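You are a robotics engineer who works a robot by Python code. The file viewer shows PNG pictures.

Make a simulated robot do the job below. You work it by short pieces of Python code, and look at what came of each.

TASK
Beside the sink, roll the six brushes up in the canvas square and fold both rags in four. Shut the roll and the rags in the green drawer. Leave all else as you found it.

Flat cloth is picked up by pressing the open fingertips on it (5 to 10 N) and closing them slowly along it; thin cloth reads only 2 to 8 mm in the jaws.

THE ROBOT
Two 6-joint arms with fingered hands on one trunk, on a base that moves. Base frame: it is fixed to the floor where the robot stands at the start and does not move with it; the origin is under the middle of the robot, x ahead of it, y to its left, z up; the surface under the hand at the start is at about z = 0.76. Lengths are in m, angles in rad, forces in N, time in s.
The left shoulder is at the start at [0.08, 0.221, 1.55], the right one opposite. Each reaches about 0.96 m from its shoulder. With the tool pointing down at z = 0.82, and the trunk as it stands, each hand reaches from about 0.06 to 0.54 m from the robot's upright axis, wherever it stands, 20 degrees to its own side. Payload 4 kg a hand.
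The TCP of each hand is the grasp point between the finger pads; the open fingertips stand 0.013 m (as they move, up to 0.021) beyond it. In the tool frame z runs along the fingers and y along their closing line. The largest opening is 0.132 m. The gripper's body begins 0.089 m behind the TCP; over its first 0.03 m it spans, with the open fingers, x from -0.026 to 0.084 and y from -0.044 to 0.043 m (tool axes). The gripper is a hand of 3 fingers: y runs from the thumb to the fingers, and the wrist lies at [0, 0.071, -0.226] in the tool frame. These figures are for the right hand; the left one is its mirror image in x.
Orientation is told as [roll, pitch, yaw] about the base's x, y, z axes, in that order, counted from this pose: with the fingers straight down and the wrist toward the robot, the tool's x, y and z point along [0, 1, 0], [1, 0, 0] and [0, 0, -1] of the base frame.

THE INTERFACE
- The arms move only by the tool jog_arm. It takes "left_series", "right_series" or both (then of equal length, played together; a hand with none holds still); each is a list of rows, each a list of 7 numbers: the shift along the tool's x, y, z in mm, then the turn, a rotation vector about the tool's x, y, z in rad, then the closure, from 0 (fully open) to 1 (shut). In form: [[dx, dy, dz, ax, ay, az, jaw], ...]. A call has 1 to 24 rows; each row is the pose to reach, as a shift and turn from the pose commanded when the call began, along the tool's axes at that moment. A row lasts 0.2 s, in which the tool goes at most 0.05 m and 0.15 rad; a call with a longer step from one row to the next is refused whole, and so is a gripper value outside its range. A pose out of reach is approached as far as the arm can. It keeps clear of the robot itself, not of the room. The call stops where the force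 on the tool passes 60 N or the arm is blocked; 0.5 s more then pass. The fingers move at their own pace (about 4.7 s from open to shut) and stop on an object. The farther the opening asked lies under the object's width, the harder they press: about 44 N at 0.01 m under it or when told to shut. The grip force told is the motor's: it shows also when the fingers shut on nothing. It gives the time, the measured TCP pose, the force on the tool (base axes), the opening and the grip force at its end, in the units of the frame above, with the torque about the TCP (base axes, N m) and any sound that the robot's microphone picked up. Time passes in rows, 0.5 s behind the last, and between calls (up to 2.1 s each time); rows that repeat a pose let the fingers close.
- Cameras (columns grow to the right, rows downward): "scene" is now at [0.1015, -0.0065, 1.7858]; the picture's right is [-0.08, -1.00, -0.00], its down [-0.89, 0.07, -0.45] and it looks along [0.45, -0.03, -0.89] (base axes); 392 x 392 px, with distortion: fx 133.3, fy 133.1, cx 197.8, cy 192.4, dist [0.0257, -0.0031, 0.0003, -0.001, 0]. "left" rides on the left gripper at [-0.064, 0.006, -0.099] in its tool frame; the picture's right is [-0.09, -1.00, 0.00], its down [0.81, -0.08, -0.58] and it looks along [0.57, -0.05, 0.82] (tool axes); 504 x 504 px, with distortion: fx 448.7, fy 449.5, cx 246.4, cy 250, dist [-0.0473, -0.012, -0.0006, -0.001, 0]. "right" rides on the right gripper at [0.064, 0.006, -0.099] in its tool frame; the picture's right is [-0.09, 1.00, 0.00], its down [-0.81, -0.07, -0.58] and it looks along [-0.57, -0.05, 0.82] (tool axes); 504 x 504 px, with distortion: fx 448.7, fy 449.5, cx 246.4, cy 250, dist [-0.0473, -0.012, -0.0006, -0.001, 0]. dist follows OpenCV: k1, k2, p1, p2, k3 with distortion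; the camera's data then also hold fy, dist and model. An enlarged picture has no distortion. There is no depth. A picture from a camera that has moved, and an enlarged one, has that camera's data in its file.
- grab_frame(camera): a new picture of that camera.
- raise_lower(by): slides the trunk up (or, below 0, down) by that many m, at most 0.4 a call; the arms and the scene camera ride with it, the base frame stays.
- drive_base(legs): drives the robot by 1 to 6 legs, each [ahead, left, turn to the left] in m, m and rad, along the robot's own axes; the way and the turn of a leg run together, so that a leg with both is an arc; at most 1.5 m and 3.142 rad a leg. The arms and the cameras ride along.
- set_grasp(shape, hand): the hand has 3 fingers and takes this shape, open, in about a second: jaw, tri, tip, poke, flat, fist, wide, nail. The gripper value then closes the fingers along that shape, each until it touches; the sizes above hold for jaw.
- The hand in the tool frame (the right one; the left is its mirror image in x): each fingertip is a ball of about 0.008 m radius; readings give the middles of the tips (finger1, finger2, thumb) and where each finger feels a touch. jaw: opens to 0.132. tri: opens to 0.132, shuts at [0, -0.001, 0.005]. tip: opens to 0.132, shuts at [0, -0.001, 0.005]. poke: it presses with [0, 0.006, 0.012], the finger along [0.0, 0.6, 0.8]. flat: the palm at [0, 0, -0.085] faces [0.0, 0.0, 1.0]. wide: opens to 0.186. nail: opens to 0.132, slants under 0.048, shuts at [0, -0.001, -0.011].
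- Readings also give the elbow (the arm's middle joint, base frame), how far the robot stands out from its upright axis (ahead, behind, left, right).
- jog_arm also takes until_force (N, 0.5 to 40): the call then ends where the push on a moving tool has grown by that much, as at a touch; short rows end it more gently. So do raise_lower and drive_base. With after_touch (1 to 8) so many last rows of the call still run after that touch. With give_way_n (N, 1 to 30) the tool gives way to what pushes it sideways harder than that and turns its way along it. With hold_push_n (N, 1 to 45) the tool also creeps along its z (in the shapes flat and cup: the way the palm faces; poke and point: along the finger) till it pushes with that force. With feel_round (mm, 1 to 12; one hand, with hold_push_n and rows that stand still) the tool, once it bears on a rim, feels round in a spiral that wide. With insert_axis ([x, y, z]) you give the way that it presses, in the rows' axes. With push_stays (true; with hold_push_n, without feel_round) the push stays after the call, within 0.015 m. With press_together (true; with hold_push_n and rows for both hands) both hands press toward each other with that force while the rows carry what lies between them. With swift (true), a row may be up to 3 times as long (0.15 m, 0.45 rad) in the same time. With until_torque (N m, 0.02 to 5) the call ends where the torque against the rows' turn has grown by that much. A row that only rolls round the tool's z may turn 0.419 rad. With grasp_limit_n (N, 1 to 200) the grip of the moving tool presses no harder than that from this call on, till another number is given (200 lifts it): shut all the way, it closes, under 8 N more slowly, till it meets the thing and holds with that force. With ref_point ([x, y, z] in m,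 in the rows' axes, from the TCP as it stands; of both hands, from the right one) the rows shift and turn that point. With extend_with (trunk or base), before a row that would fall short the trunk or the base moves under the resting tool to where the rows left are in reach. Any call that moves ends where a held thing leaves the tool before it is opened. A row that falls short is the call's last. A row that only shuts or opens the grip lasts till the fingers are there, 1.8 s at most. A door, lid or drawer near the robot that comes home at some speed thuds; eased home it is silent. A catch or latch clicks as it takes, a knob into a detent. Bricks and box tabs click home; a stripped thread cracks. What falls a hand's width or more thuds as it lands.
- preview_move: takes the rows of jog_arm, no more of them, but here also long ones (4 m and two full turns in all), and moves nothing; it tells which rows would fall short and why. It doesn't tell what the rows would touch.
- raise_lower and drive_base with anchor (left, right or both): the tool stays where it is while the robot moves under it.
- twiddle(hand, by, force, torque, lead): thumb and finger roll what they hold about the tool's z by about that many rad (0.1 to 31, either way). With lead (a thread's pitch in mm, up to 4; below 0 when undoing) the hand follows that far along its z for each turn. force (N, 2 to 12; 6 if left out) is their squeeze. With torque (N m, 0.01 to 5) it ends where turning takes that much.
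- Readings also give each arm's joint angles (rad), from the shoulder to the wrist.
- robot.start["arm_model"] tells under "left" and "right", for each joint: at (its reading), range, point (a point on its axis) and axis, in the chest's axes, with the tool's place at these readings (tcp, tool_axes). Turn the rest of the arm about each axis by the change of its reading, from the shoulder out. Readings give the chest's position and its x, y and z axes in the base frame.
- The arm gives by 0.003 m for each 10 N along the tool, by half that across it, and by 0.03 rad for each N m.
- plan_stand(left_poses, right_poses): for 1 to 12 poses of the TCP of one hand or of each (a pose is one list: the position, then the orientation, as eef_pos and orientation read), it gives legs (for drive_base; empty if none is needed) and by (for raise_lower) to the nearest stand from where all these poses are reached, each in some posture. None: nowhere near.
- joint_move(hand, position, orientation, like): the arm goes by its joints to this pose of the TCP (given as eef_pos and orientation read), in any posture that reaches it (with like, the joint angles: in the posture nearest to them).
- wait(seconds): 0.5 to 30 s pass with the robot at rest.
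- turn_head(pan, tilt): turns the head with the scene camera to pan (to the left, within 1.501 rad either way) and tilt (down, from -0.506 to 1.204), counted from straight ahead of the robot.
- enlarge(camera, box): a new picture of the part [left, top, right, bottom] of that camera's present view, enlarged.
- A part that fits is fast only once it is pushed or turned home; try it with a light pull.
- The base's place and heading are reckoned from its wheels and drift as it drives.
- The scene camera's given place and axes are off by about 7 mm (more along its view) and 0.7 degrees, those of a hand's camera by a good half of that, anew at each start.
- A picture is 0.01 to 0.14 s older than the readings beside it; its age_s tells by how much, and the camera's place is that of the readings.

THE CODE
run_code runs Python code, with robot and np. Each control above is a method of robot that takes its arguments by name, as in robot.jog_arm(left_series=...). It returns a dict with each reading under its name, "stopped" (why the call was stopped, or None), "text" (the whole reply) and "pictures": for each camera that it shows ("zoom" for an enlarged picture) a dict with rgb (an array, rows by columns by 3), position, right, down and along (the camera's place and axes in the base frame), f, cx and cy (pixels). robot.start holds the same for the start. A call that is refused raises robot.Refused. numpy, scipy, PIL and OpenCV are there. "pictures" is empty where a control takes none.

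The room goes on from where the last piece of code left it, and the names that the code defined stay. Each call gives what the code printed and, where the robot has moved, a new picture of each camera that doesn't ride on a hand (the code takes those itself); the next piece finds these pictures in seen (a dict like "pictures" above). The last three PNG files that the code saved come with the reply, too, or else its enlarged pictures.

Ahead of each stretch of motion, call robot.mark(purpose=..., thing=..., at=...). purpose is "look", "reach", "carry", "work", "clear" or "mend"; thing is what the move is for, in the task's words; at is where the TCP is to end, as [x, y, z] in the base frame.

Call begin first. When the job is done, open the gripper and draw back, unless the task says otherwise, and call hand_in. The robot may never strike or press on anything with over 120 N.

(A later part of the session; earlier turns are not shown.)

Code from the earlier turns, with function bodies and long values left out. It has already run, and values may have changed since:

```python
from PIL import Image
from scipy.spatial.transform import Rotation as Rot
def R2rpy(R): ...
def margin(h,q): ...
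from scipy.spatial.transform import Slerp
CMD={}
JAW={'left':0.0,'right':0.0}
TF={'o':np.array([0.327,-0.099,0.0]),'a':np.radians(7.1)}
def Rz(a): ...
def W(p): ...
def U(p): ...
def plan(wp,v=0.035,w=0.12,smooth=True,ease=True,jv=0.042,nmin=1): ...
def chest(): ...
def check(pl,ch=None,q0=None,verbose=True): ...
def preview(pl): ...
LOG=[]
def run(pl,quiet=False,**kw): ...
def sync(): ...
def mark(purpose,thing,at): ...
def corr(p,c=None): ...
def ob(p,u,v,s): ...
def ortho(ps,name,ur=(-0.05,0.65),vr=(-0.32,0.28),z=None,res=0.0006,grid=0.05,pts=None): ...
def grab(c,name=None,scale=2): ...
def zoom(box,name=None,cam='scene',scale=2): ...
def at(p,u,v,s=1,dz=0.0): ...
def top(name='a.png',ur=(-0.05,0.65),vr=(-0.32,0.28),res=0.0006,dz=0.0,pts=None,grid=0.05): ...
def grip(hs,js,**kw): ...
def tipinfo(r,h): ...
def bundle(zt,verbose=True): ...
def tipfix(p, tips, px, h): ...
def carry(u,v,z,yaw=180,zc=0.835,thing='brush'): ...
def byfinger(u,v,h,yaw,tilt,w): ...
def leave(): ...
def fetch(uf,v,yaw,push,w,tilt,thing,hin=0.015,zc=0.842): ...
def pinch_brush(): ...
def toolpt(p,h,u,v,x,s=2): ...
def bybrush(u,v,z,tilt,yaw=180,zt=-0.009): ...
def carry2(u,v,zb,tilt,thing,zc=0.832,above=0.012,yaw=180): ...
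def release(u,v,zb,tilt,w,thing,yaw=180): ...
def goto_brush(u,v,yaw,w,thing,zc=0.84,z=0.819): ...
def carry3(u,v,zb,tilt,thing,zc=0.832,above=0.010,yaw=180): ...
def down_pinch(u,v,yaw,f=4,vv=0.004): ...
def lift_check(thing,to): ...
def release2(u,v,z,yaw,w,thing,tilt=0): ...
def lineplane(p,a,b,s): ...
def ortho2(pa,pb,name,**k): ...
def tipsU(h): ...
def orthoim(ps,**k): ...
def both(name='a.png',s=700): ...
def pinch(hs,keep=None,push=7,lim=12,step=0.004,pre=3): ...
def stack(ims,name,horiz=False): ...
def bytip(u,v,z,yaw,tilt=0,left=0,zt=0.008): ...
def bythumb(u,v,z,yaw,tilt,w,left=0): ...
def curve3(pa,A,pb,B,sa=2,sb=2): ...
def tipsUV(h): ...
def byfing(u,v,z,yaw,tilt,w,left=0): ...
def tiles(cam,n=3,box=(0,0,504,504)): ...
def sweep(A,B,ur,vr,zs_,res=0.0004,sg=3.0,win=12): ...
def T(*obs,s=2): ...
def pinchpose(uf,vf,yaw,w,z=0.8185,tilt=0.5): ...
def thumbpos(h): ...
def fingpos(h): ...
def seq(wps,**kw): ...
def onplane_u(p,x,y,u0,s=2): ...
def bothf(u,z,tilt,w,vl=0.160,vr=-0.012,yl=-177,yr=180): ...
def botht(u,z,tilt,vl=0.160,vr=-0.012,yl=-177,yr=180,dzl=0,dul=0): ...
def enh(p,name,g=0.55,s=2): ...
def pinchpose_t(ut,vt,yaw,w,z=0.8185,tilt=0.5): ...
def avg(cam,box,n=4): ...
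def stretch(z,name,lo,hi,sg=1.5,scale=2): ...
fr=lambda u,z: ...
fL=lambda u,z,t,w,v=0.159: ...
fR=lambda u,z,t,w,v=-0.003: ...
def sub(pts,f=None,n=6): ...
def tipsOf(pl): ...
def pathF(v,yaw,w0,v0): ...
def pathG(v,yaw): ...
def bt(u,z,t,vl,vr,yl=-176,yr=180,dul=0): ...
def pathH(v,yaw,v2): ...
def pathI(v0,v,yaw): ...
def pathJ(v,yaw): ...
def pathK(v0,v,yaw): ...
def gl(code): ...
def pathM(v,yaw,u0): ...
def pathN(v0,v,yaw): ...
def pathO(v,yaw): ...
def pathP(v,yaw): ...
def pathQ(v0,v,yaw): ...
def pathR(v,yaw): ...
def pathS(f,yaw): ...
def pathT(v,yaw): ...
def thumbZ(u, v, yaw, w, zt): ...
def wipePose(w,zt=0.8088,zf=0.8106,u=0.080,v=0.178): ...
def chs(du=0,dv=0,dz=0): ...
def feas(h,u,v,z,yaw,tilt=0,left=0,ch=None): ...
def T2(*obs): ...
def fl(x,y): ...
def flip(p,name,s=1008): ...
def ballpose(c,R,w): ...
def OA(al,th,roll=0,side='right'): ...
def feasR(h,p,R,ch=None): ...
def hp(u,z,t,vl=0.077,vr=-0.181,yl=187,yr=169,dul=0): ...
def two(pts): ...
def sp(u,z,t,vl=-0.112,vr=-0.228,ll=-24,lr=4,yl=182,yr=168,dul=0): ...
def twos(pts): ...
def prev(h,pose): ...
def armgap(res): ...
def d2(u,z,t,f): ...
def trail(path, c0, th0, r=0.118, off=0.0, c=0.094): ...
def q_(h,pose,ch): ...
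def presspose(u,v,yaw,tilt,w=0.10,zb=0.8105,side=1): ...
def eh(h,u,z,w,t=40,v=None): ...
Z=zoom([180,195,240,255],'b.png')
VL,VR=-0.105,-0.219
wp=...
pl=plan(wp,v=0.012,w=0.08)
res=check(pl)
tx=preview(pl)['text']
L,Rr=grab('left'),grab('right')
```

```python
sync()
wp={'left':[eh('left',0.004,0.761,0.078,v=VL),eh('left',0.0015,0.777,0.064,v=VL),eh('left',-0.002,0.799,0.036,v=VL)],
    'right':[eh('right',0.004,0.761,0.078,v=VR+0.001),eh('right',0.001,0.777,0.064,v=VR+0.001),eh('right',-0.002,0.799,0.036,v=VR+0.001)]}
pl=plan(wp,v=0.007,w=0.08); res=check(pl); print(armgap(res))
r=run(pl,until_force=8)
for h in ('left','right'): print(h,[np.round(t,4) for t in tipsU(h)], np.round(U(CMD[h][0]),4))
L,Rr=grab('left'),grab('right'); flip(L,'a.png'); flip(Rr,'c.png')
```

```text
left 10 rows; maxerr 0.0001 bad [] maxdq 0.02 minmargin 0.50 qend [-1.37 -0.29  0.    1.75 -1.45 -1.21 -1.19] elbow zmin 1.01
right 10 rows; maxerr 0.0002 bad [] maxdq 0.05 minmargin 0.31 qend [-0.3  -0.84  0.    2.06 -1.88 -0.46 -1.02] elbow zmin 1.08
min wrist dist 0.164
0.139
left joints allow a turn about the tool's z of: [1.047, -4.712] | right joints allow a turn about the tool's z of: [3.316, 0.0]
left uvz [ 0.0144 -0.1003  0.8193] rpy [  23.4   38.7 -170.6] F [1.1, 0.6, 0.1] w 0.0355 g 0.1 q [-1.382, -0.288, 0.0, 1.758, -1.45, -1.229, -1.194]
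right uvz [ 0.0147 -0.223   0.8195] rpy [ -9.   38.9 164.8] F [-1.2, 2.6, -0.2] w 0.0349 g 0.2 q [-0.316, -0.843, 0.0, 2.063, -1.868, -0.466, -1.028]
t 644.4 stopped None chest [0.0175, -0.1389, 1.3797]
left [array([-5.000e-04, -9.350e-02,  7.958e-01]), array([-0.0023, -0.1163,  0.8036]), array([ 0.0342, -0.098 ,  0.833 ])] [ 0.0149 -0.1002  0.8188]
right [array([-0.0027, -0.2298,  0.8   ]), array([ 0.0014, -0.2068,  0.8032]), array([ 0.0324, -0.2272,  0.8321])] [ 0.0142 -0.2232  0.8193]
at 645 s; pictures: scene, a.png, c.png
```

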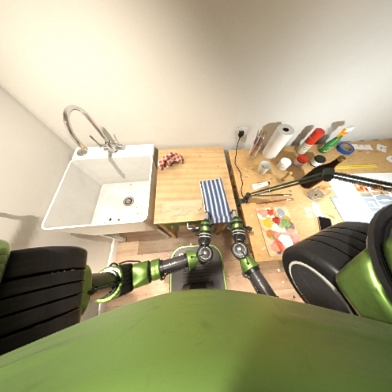

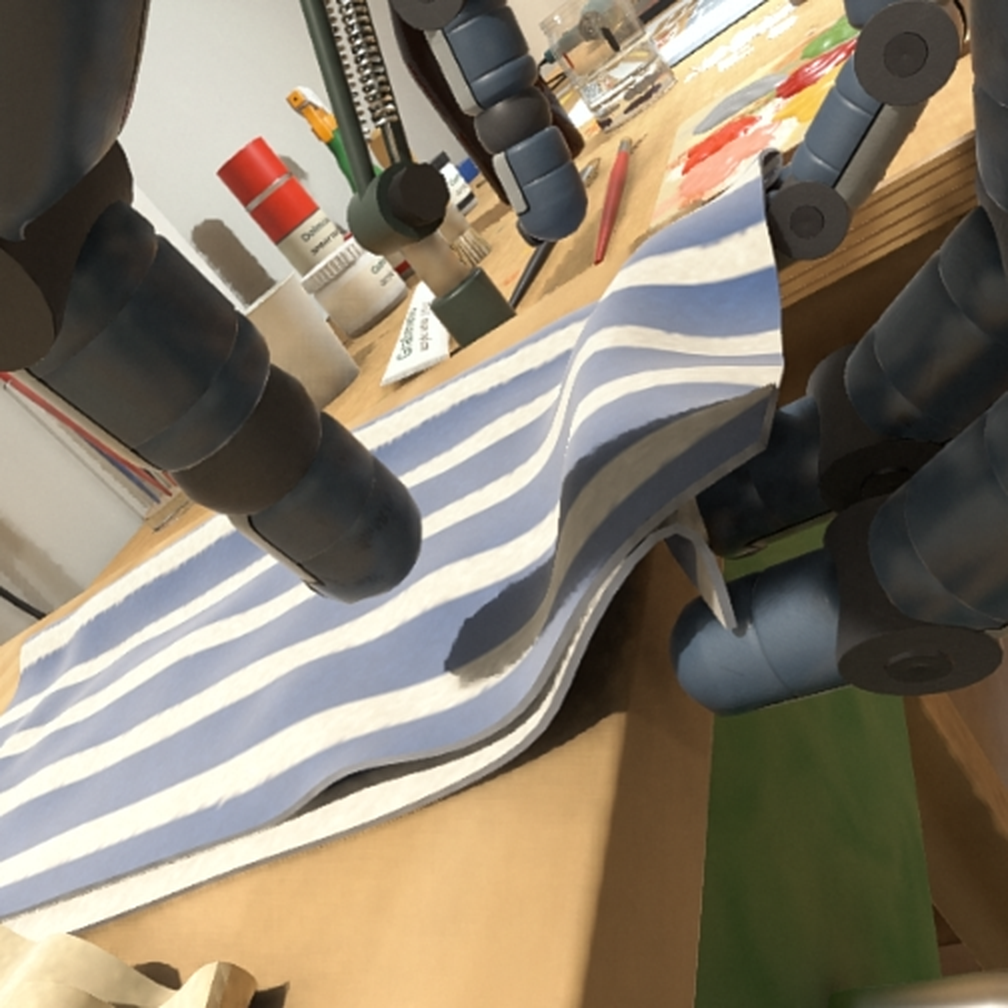

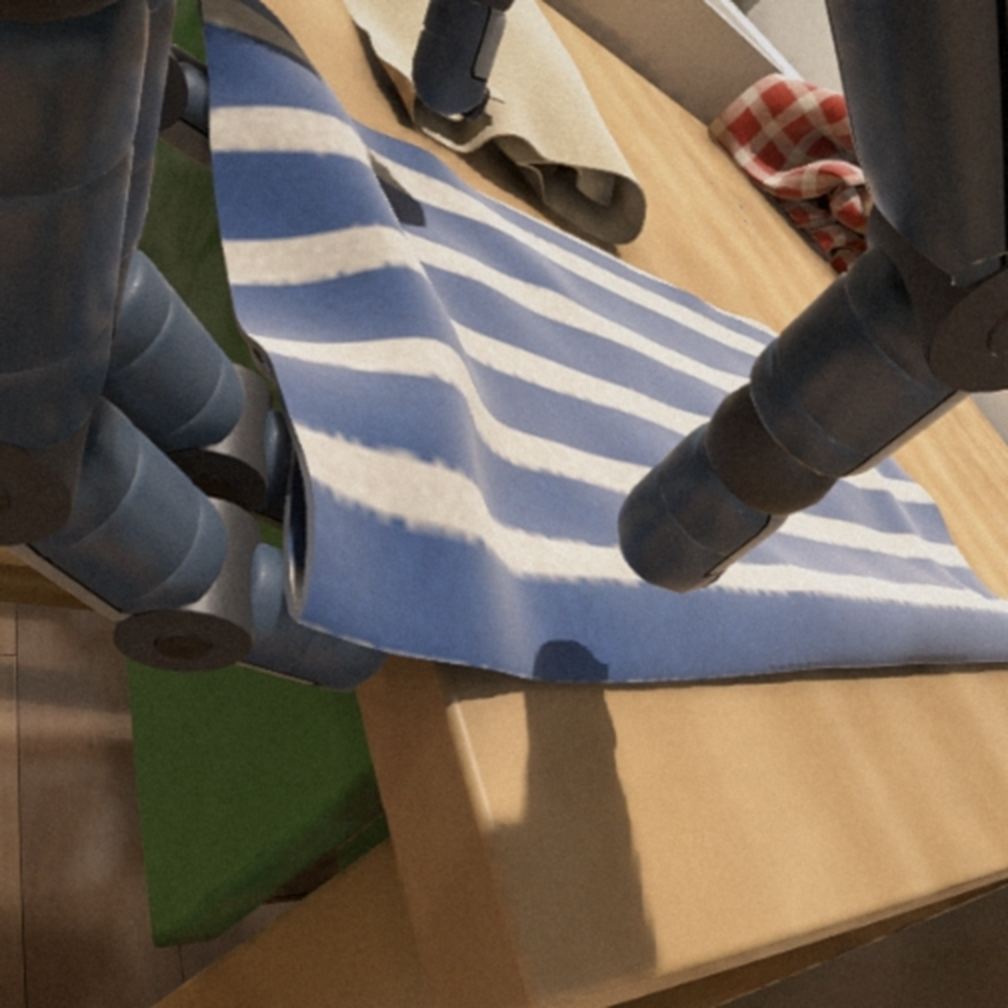

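```python
x0,y0=fl(860,740); x1,y1=fl(520,400)
ZL=zoom([x0/2,y0/2,x1/2,y1/2],cam='left'); Image.fromarray(ZL['rgb'][::-1,::-1]).resize((1008,1008),Image.LANCZOS).point(lambda v:int(255*(v/255)**0.6)).save('a.png')
Z=zoom([195,205,235,235],'b.png',scale=3)
```

```text
at 645 s; pictures: a.png, b.png
```

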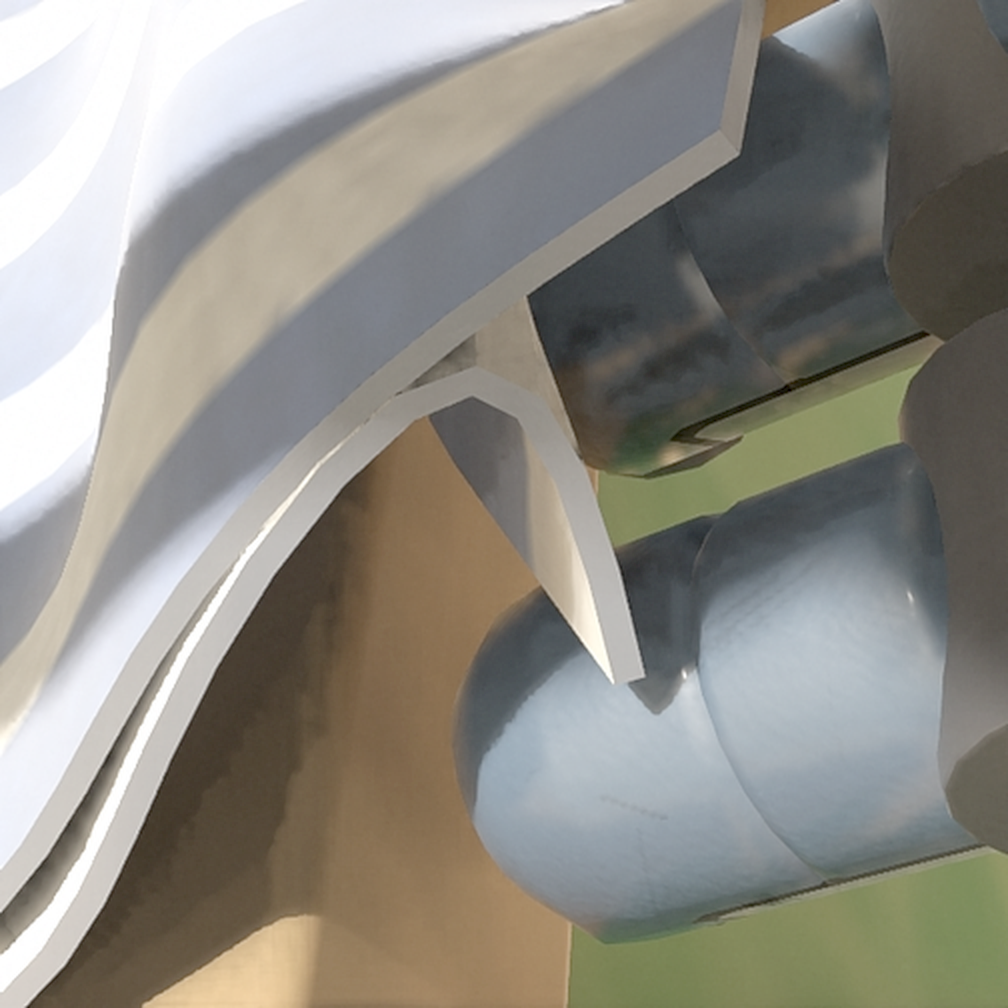

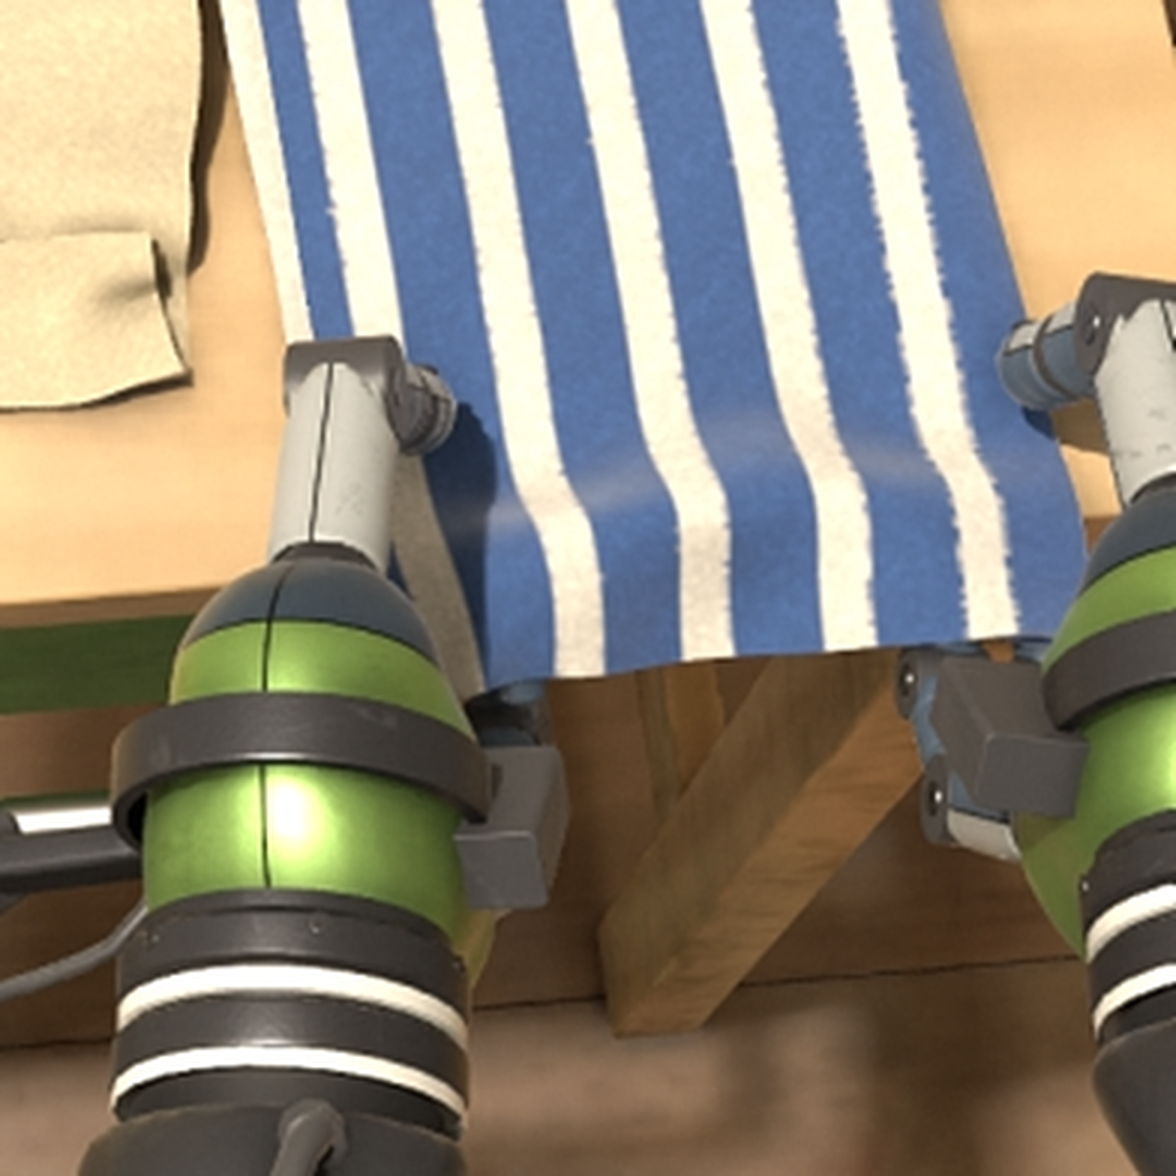

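```python
wp={'left':[eh('left',-0.005,0.805,0.018,v=VL),eh('left',-0.005,0.811,0.0,v=VL)],
    'right':[eh('right',-0.002,0.806,0.018,v=VR+0.001),eh('right',-0.002,0.811,0.0,v=VR+0.001)]}
pl=plan(wp,v=0.007,w=0.08,ease=False)
for h in pl: pl[h]=pl[h]+[pl[h][-1]]*2
r=run(pl,grasp_limit_n=14)
for h in ('left','right'): print(h,[np.round(t,4) for t in tipsU(h)])
L,Rr=grab('left'),grab('right'); flip(L,'b.png'); flip(Rr,'c.png')
def czoom(cam,box,name):
    x0,y0=fl(box[2],box[3]); x1,y1=fl(box[0],box[1])
    Zc=zoom([x0/2,y0/2,x1/2,y1/2],cam=cam); Image.fromarray(Zc['rgb'][::-1,::-1]).resize((1008,1008),Image.LANCZOS).point(lambda v:int(255*(v/255)**0.65)).save(name); return Zc
czoom('left',(350,380,750,780),'a.png')
```

```text
left joints allow a turn about the tool's z of: [1.222, -4.538] | right joints allow a turn about the tool's z of: [3.316, 0.0]
left uvz [-0.0023 -0.1022  0.8194] rpy [  23.4   38.7 -170.5] F [0.9, 0.7, 0.1] w 0.0 g 14.0 q [-1.445, -0.291, 0.0, 1.759, -1.447, -1.292, -1.185]
right uvz [ 0.001  -0.2197  0.8201] rpy [ -9.   38.9 164.8] F [-1.0, 2.4, 0.2] w 0.0 g 13.8 q [-0.497, -0.873, 0.0, 2.07, -1.768, -0.637, -1.066]
t 647.0 stopped None chest [0.0175, -0.1391, 1.3797]
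left [array([-0.0012, -0.0941,  0.8073]), array([-0.003 , -0.117 ,  0.8145]), array([ 0.0075, -0.1031,  0.8204])]
right [array([-0.0013, -0.2311,  0.8111]), array([ 0.0038, -0.2064,  0.8133]), array([ 0.0113, -0.2216,  0.8219])]
at 647 s; pictures: scene, b.png, c.png, a.png
```

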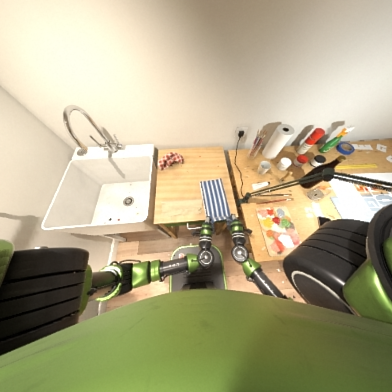

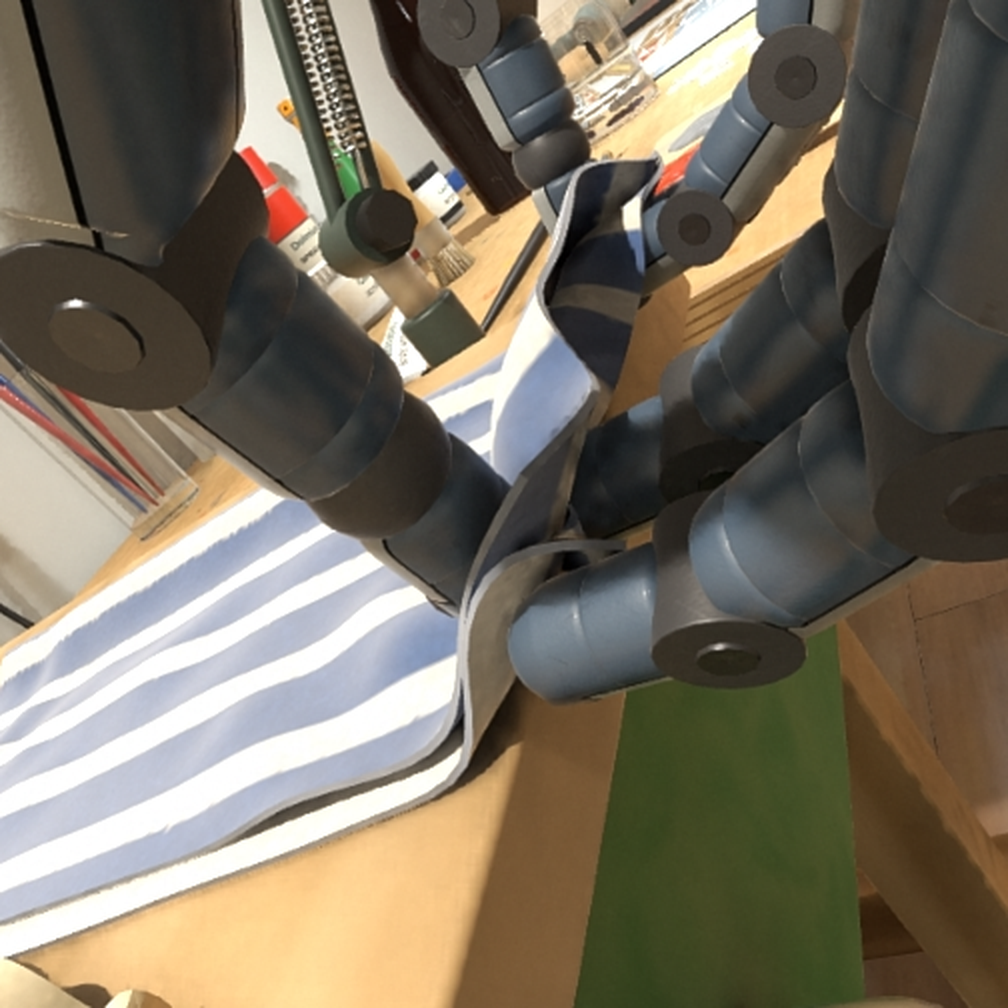

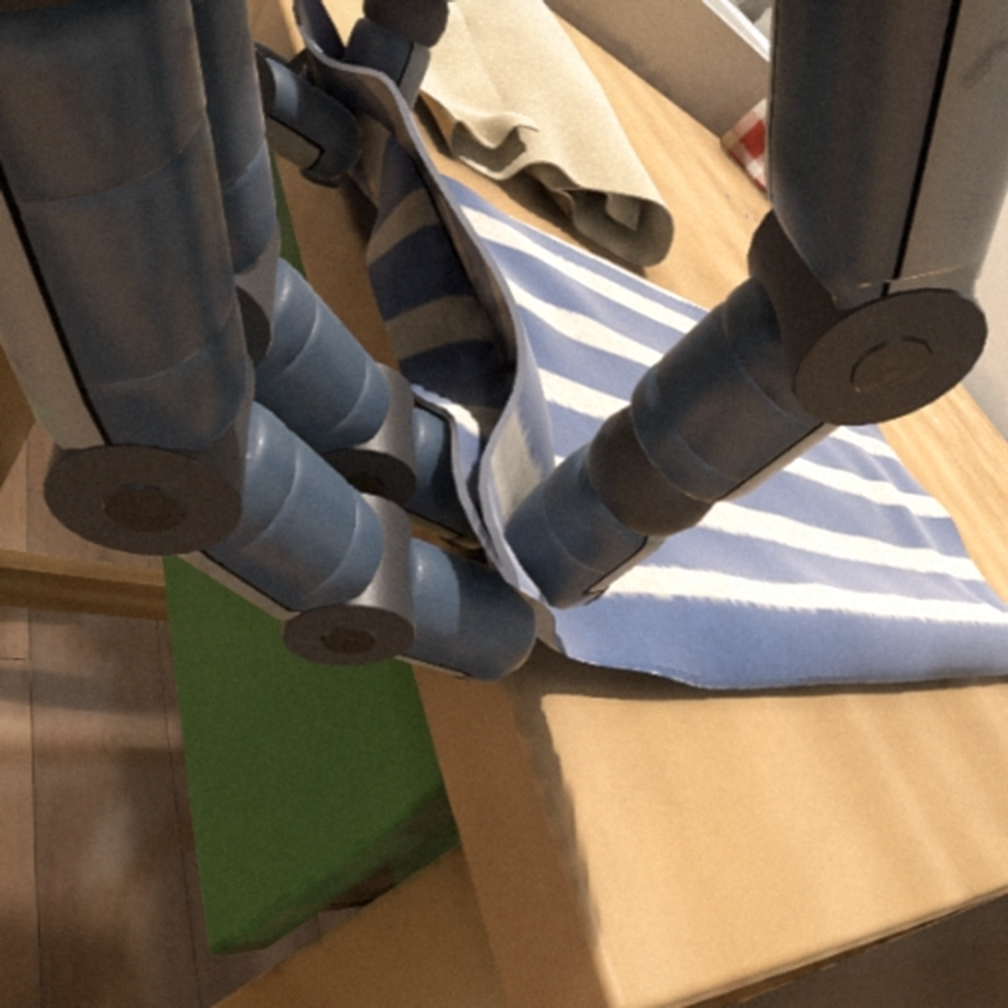

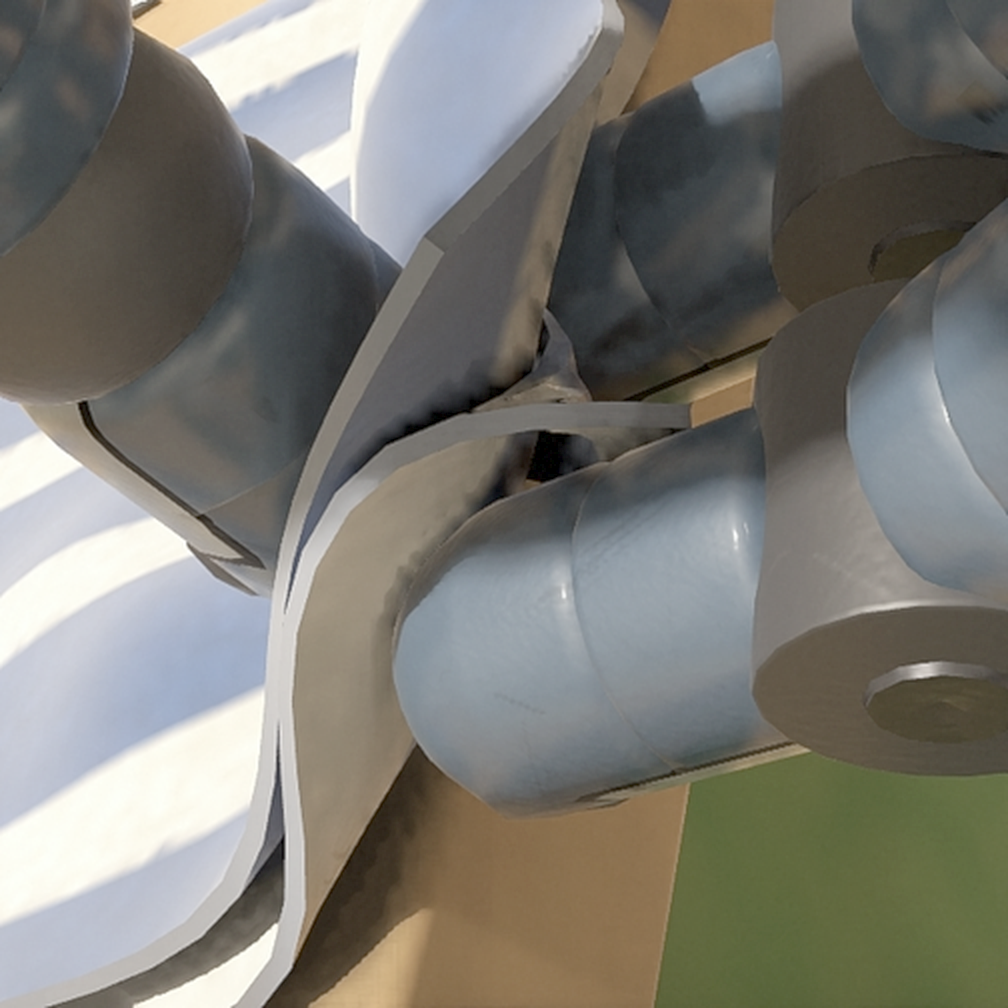

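```python
Z=zoom([185,165,245,225],'b.png'); ortho([Z],'a.png',ur=(-0.05,0.36),vr=(-0.32,0.02),res=0.0004)
```

```text
at 647 s; pictures: b.png, a.png
```

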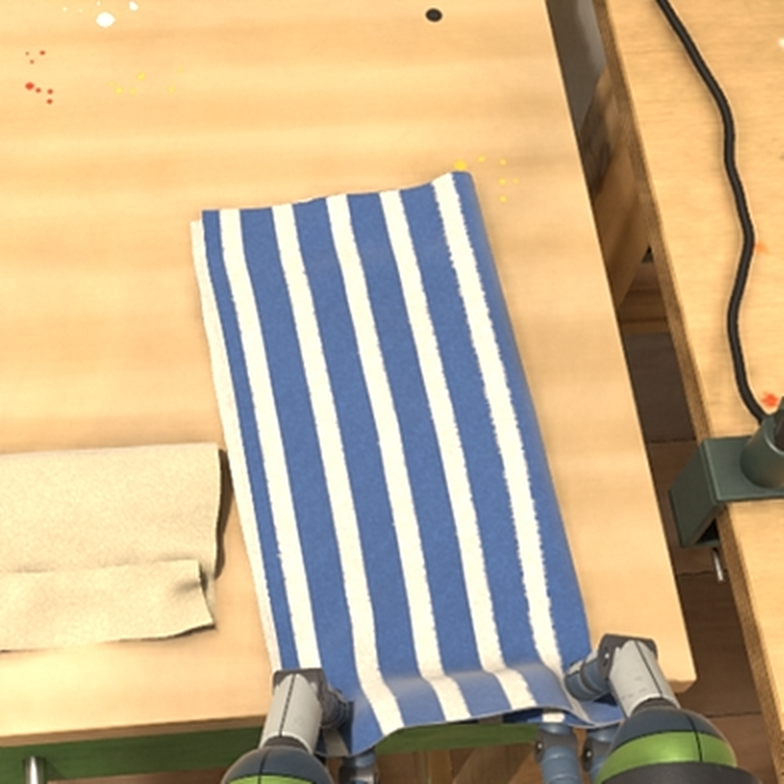

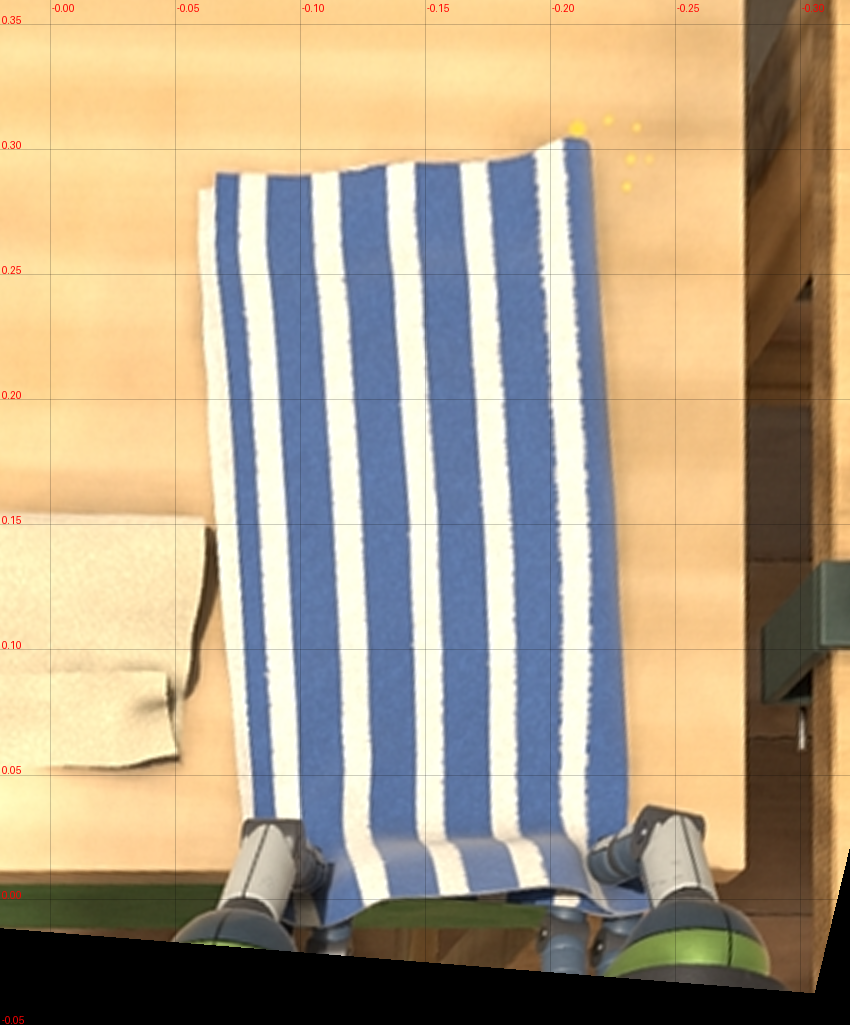

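```python
def arcplan(c0,c1,R0_,prof,az,jaw=1.0):
    """c0,c1: pinch point (uv) start/end; prof: (fraction,z,rot deg)"""
    ax=Rz(TF['a'])@np.array([-np.sin(np.radians(az)),np.cos(np.radians(az)),0]); out=[]
    for f,z,a in prof:
        R=Rot.from_rotvec(ax*np.radians(a)).as_matrix()@R0_; c=np.array(c0)+(np.array(c1)-np.array(c0))*f
        out.append((W([c[0],c[1],z])-R@np.array([0,0,0.0045]),R,jaw))
    return out
PIN={h:U(CMD[h][0]+CMD[h][1]@np.array([0,0,0.0045])) for h in ('left','right')}; print(PIN)
RG={h:CMD[h][1].copy() for h in PIN}
prof=[(0.075,0.865,8),(0.26,0.918,20),(0.525,0.942,33),(0.733,0.926,44),(0.89,0.884,53),(0.977,0.850,58),(1,0.832,60)]
END={'left':(0.265,-0.082),'right':(0.276,-0.199)}
wp={h:arcplan(PIN[h][:2],END[h],RG[h],prof,3.7) for h in PIN}
print([np.round(np.degrees(R2rpy(Rz(-TF['a'])@wp[h][-1][1])),1) for h in wp])
pl=plan(wp,v=0.022,w=0.10); res=check(pl); print(armgap(res)); print(preview(pl)['text'][:400])
for h in res: print(h,[round(margin(h,o[0]),2) for o in res[h]])
```

```text
{'left': array([ 0.00084468, -0.10383718,  0.81636074]), 'right': array([ 0.00366338, -0.21960925,  0.81643934])}
[array([  18.2,  -21.1, -171.6]), array([  8.4, -18.6, 168.4])]
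left 19 rows; maxerr 0.0000 bad [] maxdq 0.13 minmargin 0.42 qend [-0.42  0.48  0.    1.19  0.02 -1.24 -2.4 ] elbow zmin 1.00
right 19 rows; maxerr 0.0002 bad [] maxdq 0.40 minmargin 0.07 qend [-0.11  0.41  0.    1.32 -0.22 -1.41 -2.91] elbow zmin 1.00
min wrist dist 0.158
0.133
every row is in reach
left fingertips at the last pose, as now bent (base frame): [[0.591, -0.139, 0.83], [0.598, -0.161, 0.837], [0.607, -0.147, 0.83]]
right fingertips at the last pose, as now bent (base frame): [[0.62, -0.275, 0.833], [0.622, -0.251, 0.829], [0.633, -0.264, 0.828]]
every row is in reach
left fingertips at the last pose, as now bent (base frame): [[0.591, -0.139, 0.83], [0.598, -0.161, 0.837], [0.607, -0.147, 0.83]]
right fingertips at the last pose, as now bent (base frame): [[0.62, -0.275, 0.833], [0.622, -0.251, 0.829], [0.633, -0.264, 0.828]]
left [np.float64(0.46), np.float64(0.51), np.float64(0.58), np.float64(0.52), np.float64(0.47), np.float64(0.43), np.float64(0.42), np.float64(0.43), np.float64(0.45), np.float64(0.5), np.float64(0.56), np.float64(0.62), np.float64(0.61), np.float64(0.62), np.float64(0.63), np.float64(0.63), np.float64(0.62), np.float64(0.6), np.float64(0.6)]
right [np.float64(0.28), np.float64(0.29), np.float64(0.27), np.float64(0.21), np.float64(0.16), np.float64(0.13), np.float64(0.13), np.float64(0.15), np.float64(0.16), np.float64(0.12), np.float64(0.1), np.float64(0.08), np.float64(0.07), np.float64(0.07), np.float64(0.07), np.float64(0.08), np.float64(0.08), np.float64(0.09), np.float64(0.09)]
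at 647 s; pictures: scene
```

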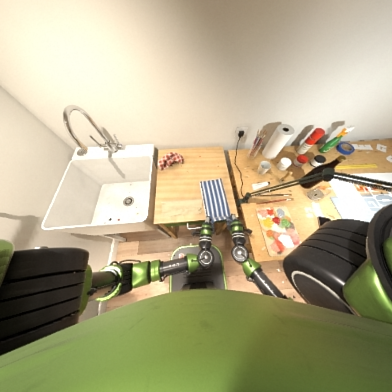

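```python
def refine(pl,lim=0.2):
    for _ in range(2):
        res=check(pl,verbose=False); n=len(next(iter(pl.values()))); out={h:[] for h in pl}
        for i in range(n):
            if max(res[h][i][2] for h in pl)>lim:
                for h in pl:
                    a=pl[h][i-1] if i else (CMD[h][0],CMD[h][1],JAW[h]); b=pl[h][i]
                    out[h].append(((a[0]+b[0])/2,Slerp([0,1],Rot.from_matrix([a[1],b[1]]))(0.5).as_matrix(),(a[2]+b[2])/2))
            for h in pl: out[h].append(pl[h][i])
        pl=out
    return pl
wp={h:arcplan(PIN[h][:2],END[h],RG[h],prof[:-1],3.7) for h in PIN}
pl=refine(plan(wp,v=0.022,w=0.10)); res=check(pl)
mark('work','blue rag: second fold',wp['right'][-1][0])
run(pl)
L,Rr=grab('left'),grab('right'); flip(L,'a.png'); flip(Rr,'c.png'); Z=zoom([180,150,250,220],'b.png')
```

```text
left 22 rows; maxerr 0.0000 bad [] maxdq 0.13 minmargin 0.42 qend [-0.44  0.44  0.    1.3  -0.   -1.29 -2.39] elbow zmin 1.00
right 22 rows; maxerr 0.0001 bad [] maxdq 0.20 minmargin 0.07 qend [-0.11  0.37  0.    1.43 -0.22 -1.45 -2.92] elbow zmin 1.00
min wrist dist 0.158
left joints allow a turn about the tool's z of: [0.524, -1.92] | right joints allow a turn about the tool's z of: [1.396, 0.0]
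left uvz [ 0.2604 -0.0811  0.8549] rpy [  18.5  -18.7 -171.8] F [-0.2, -1.3, -0.3] w 0.0 g 14.1 q [-0.442, 0.424, 0.0, 1.339, -0.007, -1.297, -2.391]
right uvz [ 0.2718 -0.1994  0.8537] rpy [  7.6 -16.9 168.6] F [0.1, 0.7, -1.1] w 0.0 g 14.0 q [-0.108, 0.36, 0.0, 1.463, -0.218, -1.457, -2.918]
t 652.1 stopped None chest [0.0211, -0.1385, 1.3797]
at 652 s; pictures: scene, a.png, c.png, b.png
```

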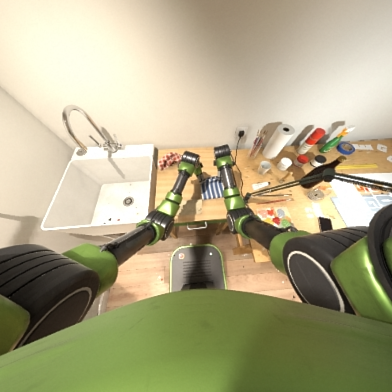

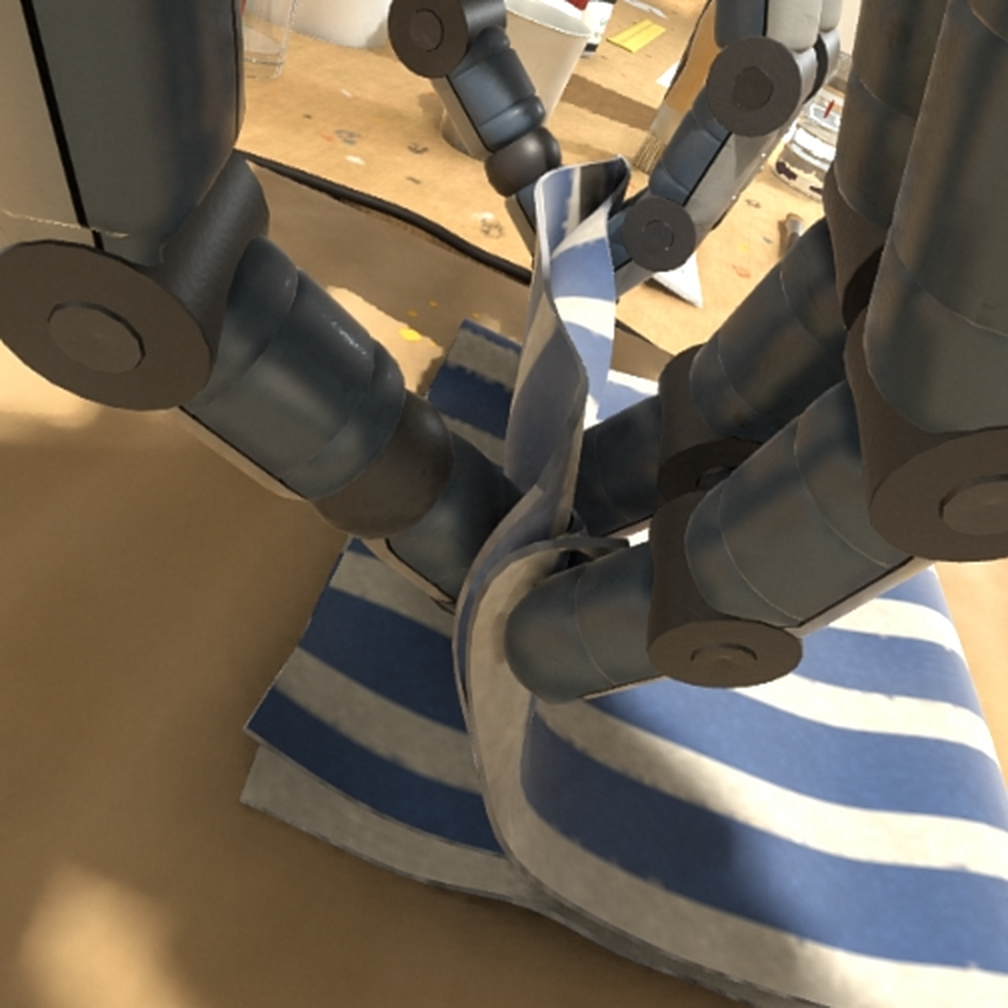

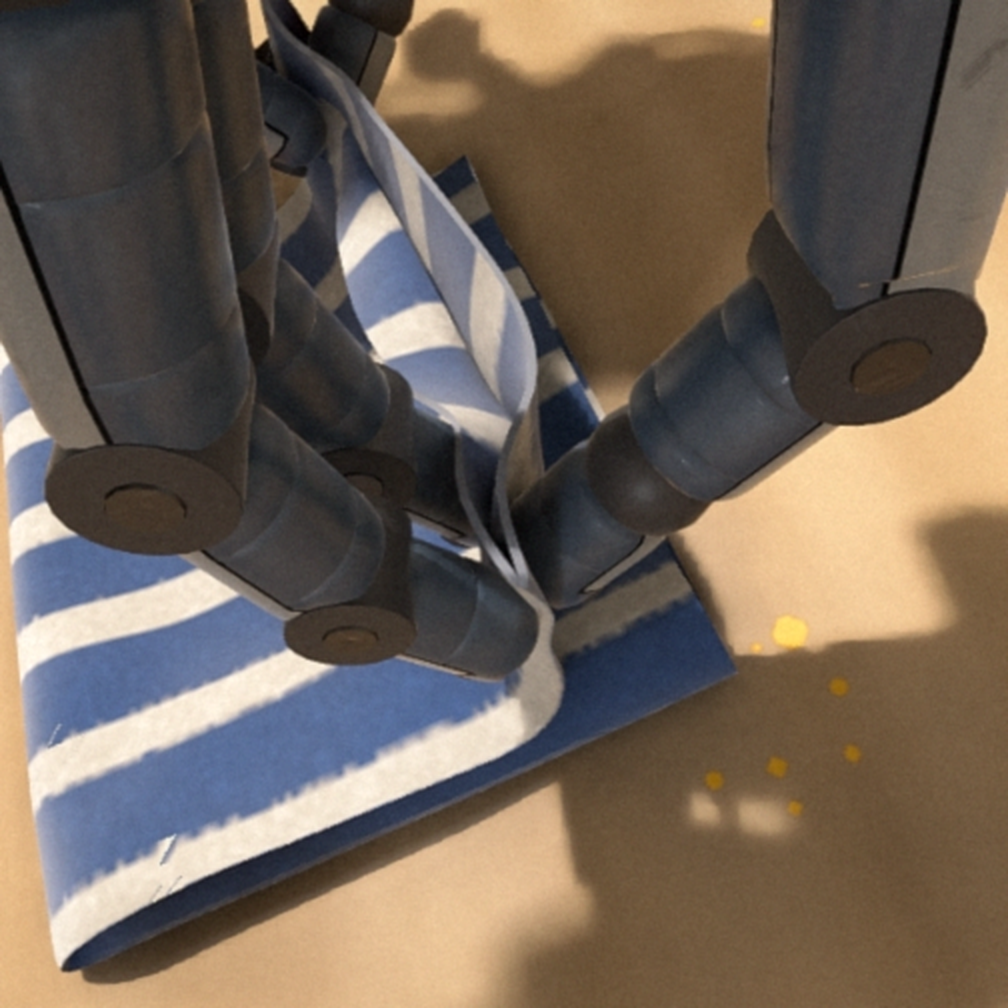

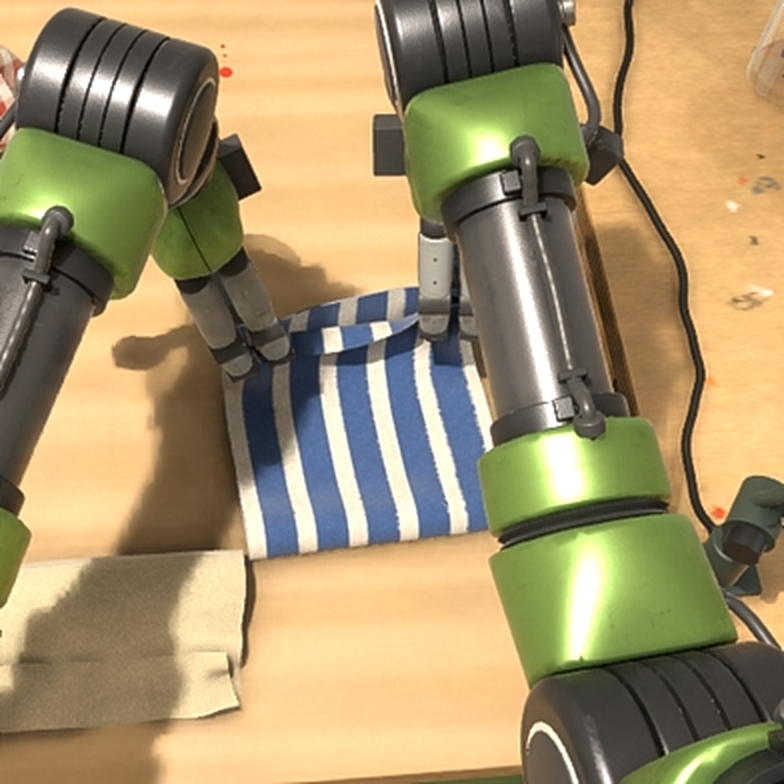

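```python
print('R spine',np.round(at(Rr,*fl(62,968),2,0.008),4),'R far',np.round(at(Rr,*fl(737,672),2,0.004),4),'L far bot',np.round(at(L,*fl(241,801),2,0.001),4),'top',np.round(at(L,*fl(245,730),2,0.004),4))
print('scene spine',np.round(at(Z,250,558,2,0.008),4),np.round(at(Z,490,530,2,0.008),4))
for h in ('left','right'): print(h,[np.round(t,4) for t in tipsU(h)])
```

```text
R spine [ 0.1564 -0.2253  0.808 ] R far [ 0.2962 -0.2162  0.804 ] L far bot [ 0.2833 -0.0635  0.801 ] top [ 0.288 -0.073  0.804]
scene spine [ 0.1434 -0.0652  0.808 ] [ 0.1502 -0.2076  0.808 ]
left [array([ 0.2519, -0.073 ,  0.8469]), array([ 0.256 , -0.0953,  0.8548]), array([ 0.2648, -0.0821,  0.8484])]
right [array([ 0.2634, -0.2112,  0.8514]), array([ 0.2676, -0.1872,  0.8469]), array([ 0.2764, -0.2007,  0.8472])]
at 652 s; pictures: none, as the robot has not moved
```

```python
def rel(h,du,z,a,dv=0,w=None):
    ax=Rz(TF['a'])@np.array([-np.sin(np.radians(3.7)),np.cos(np.radians(3.7)),0]); R=Rot.from_rotvec(ax*np.radians(a)).as_matrix()@RG[h]
    return (W([END[h][0]+du,END[h][1]+du*0.065+dv,z])-R@np.array([0,0,0.0045]),R,1.0)
wp={h:[rel(h,-0.036,0.872,57),rel(h,-0.026,0.850,60),rel(h,-0.014,0.829,63)] for h in END}
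pl=plan(wp,v=0.012,w=0.10); res=check(pl)
run(pl)
L,Rr=grab('left'),grab('right'); flip(L,'a.png'); flip(Rr,'c.png'); Z=zoom([180,150,250,220],'b.png')
for h in ('left','right'): print(h,[np.round(t,4) for t in tipsU(h)])
```

```text
left 9 rows; maxerr 0.0002 bad [] maxdq 0.07 minmargin 0.61 qend [-0.43  0.47  0.    1.2   0.04 -1.29 -2.4 ] elbow zmin 1.04
right 9 rows; maxerr 0.0002 bad [] maxdq 0.07 minmargin 0.07 qend [-0.11  0.39  0.    1.34 -0.22 -1.46 -2.92] elbow zmin 1.03
min wrist dist 0.160
left joints allow a turn about the tool's z of: [0.524, -1.396] | right joints allow a turn about the tool's z of: [1.571, 0.0]
left uvz [ 0.253  -0.0815  0.8338] rpy [  18.3  -23.7 -171.7] F [-0.6, -2.0, -0.6] w 0.0 g 13.9 q [-0.428, 0.452, 0.0, 1.23, 0.04, -1.293, -2.396]
right uvz [ 0.2648 -0.1998  0.8328] rpy [  9.1 -21.5 168.2] F [-0.4, 0.5, -0.9] w 0.0 g 13.5 q [-0.11, 0.389, 0.0, 1.353, -0.218, -1.463, -2.92]
t 654.5 stopped None chest [0.0212, -0.1385, 1.3797]
left [array([ 0.2432, -0.0731,  0.8266]), array([ 0.2486, -0.0956,  0.8342]), array([ 0.2568, -0.0826,  0.8269])]
right [array([ 0.2563, -0.2116,  0.8313]), array([ 0.26  , -0.1876,  0.8262]), array([ 0.2689, -0.2011,  0.826 ])]
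at 654 s; pictures: scene, a.png, c.png, b.png
```

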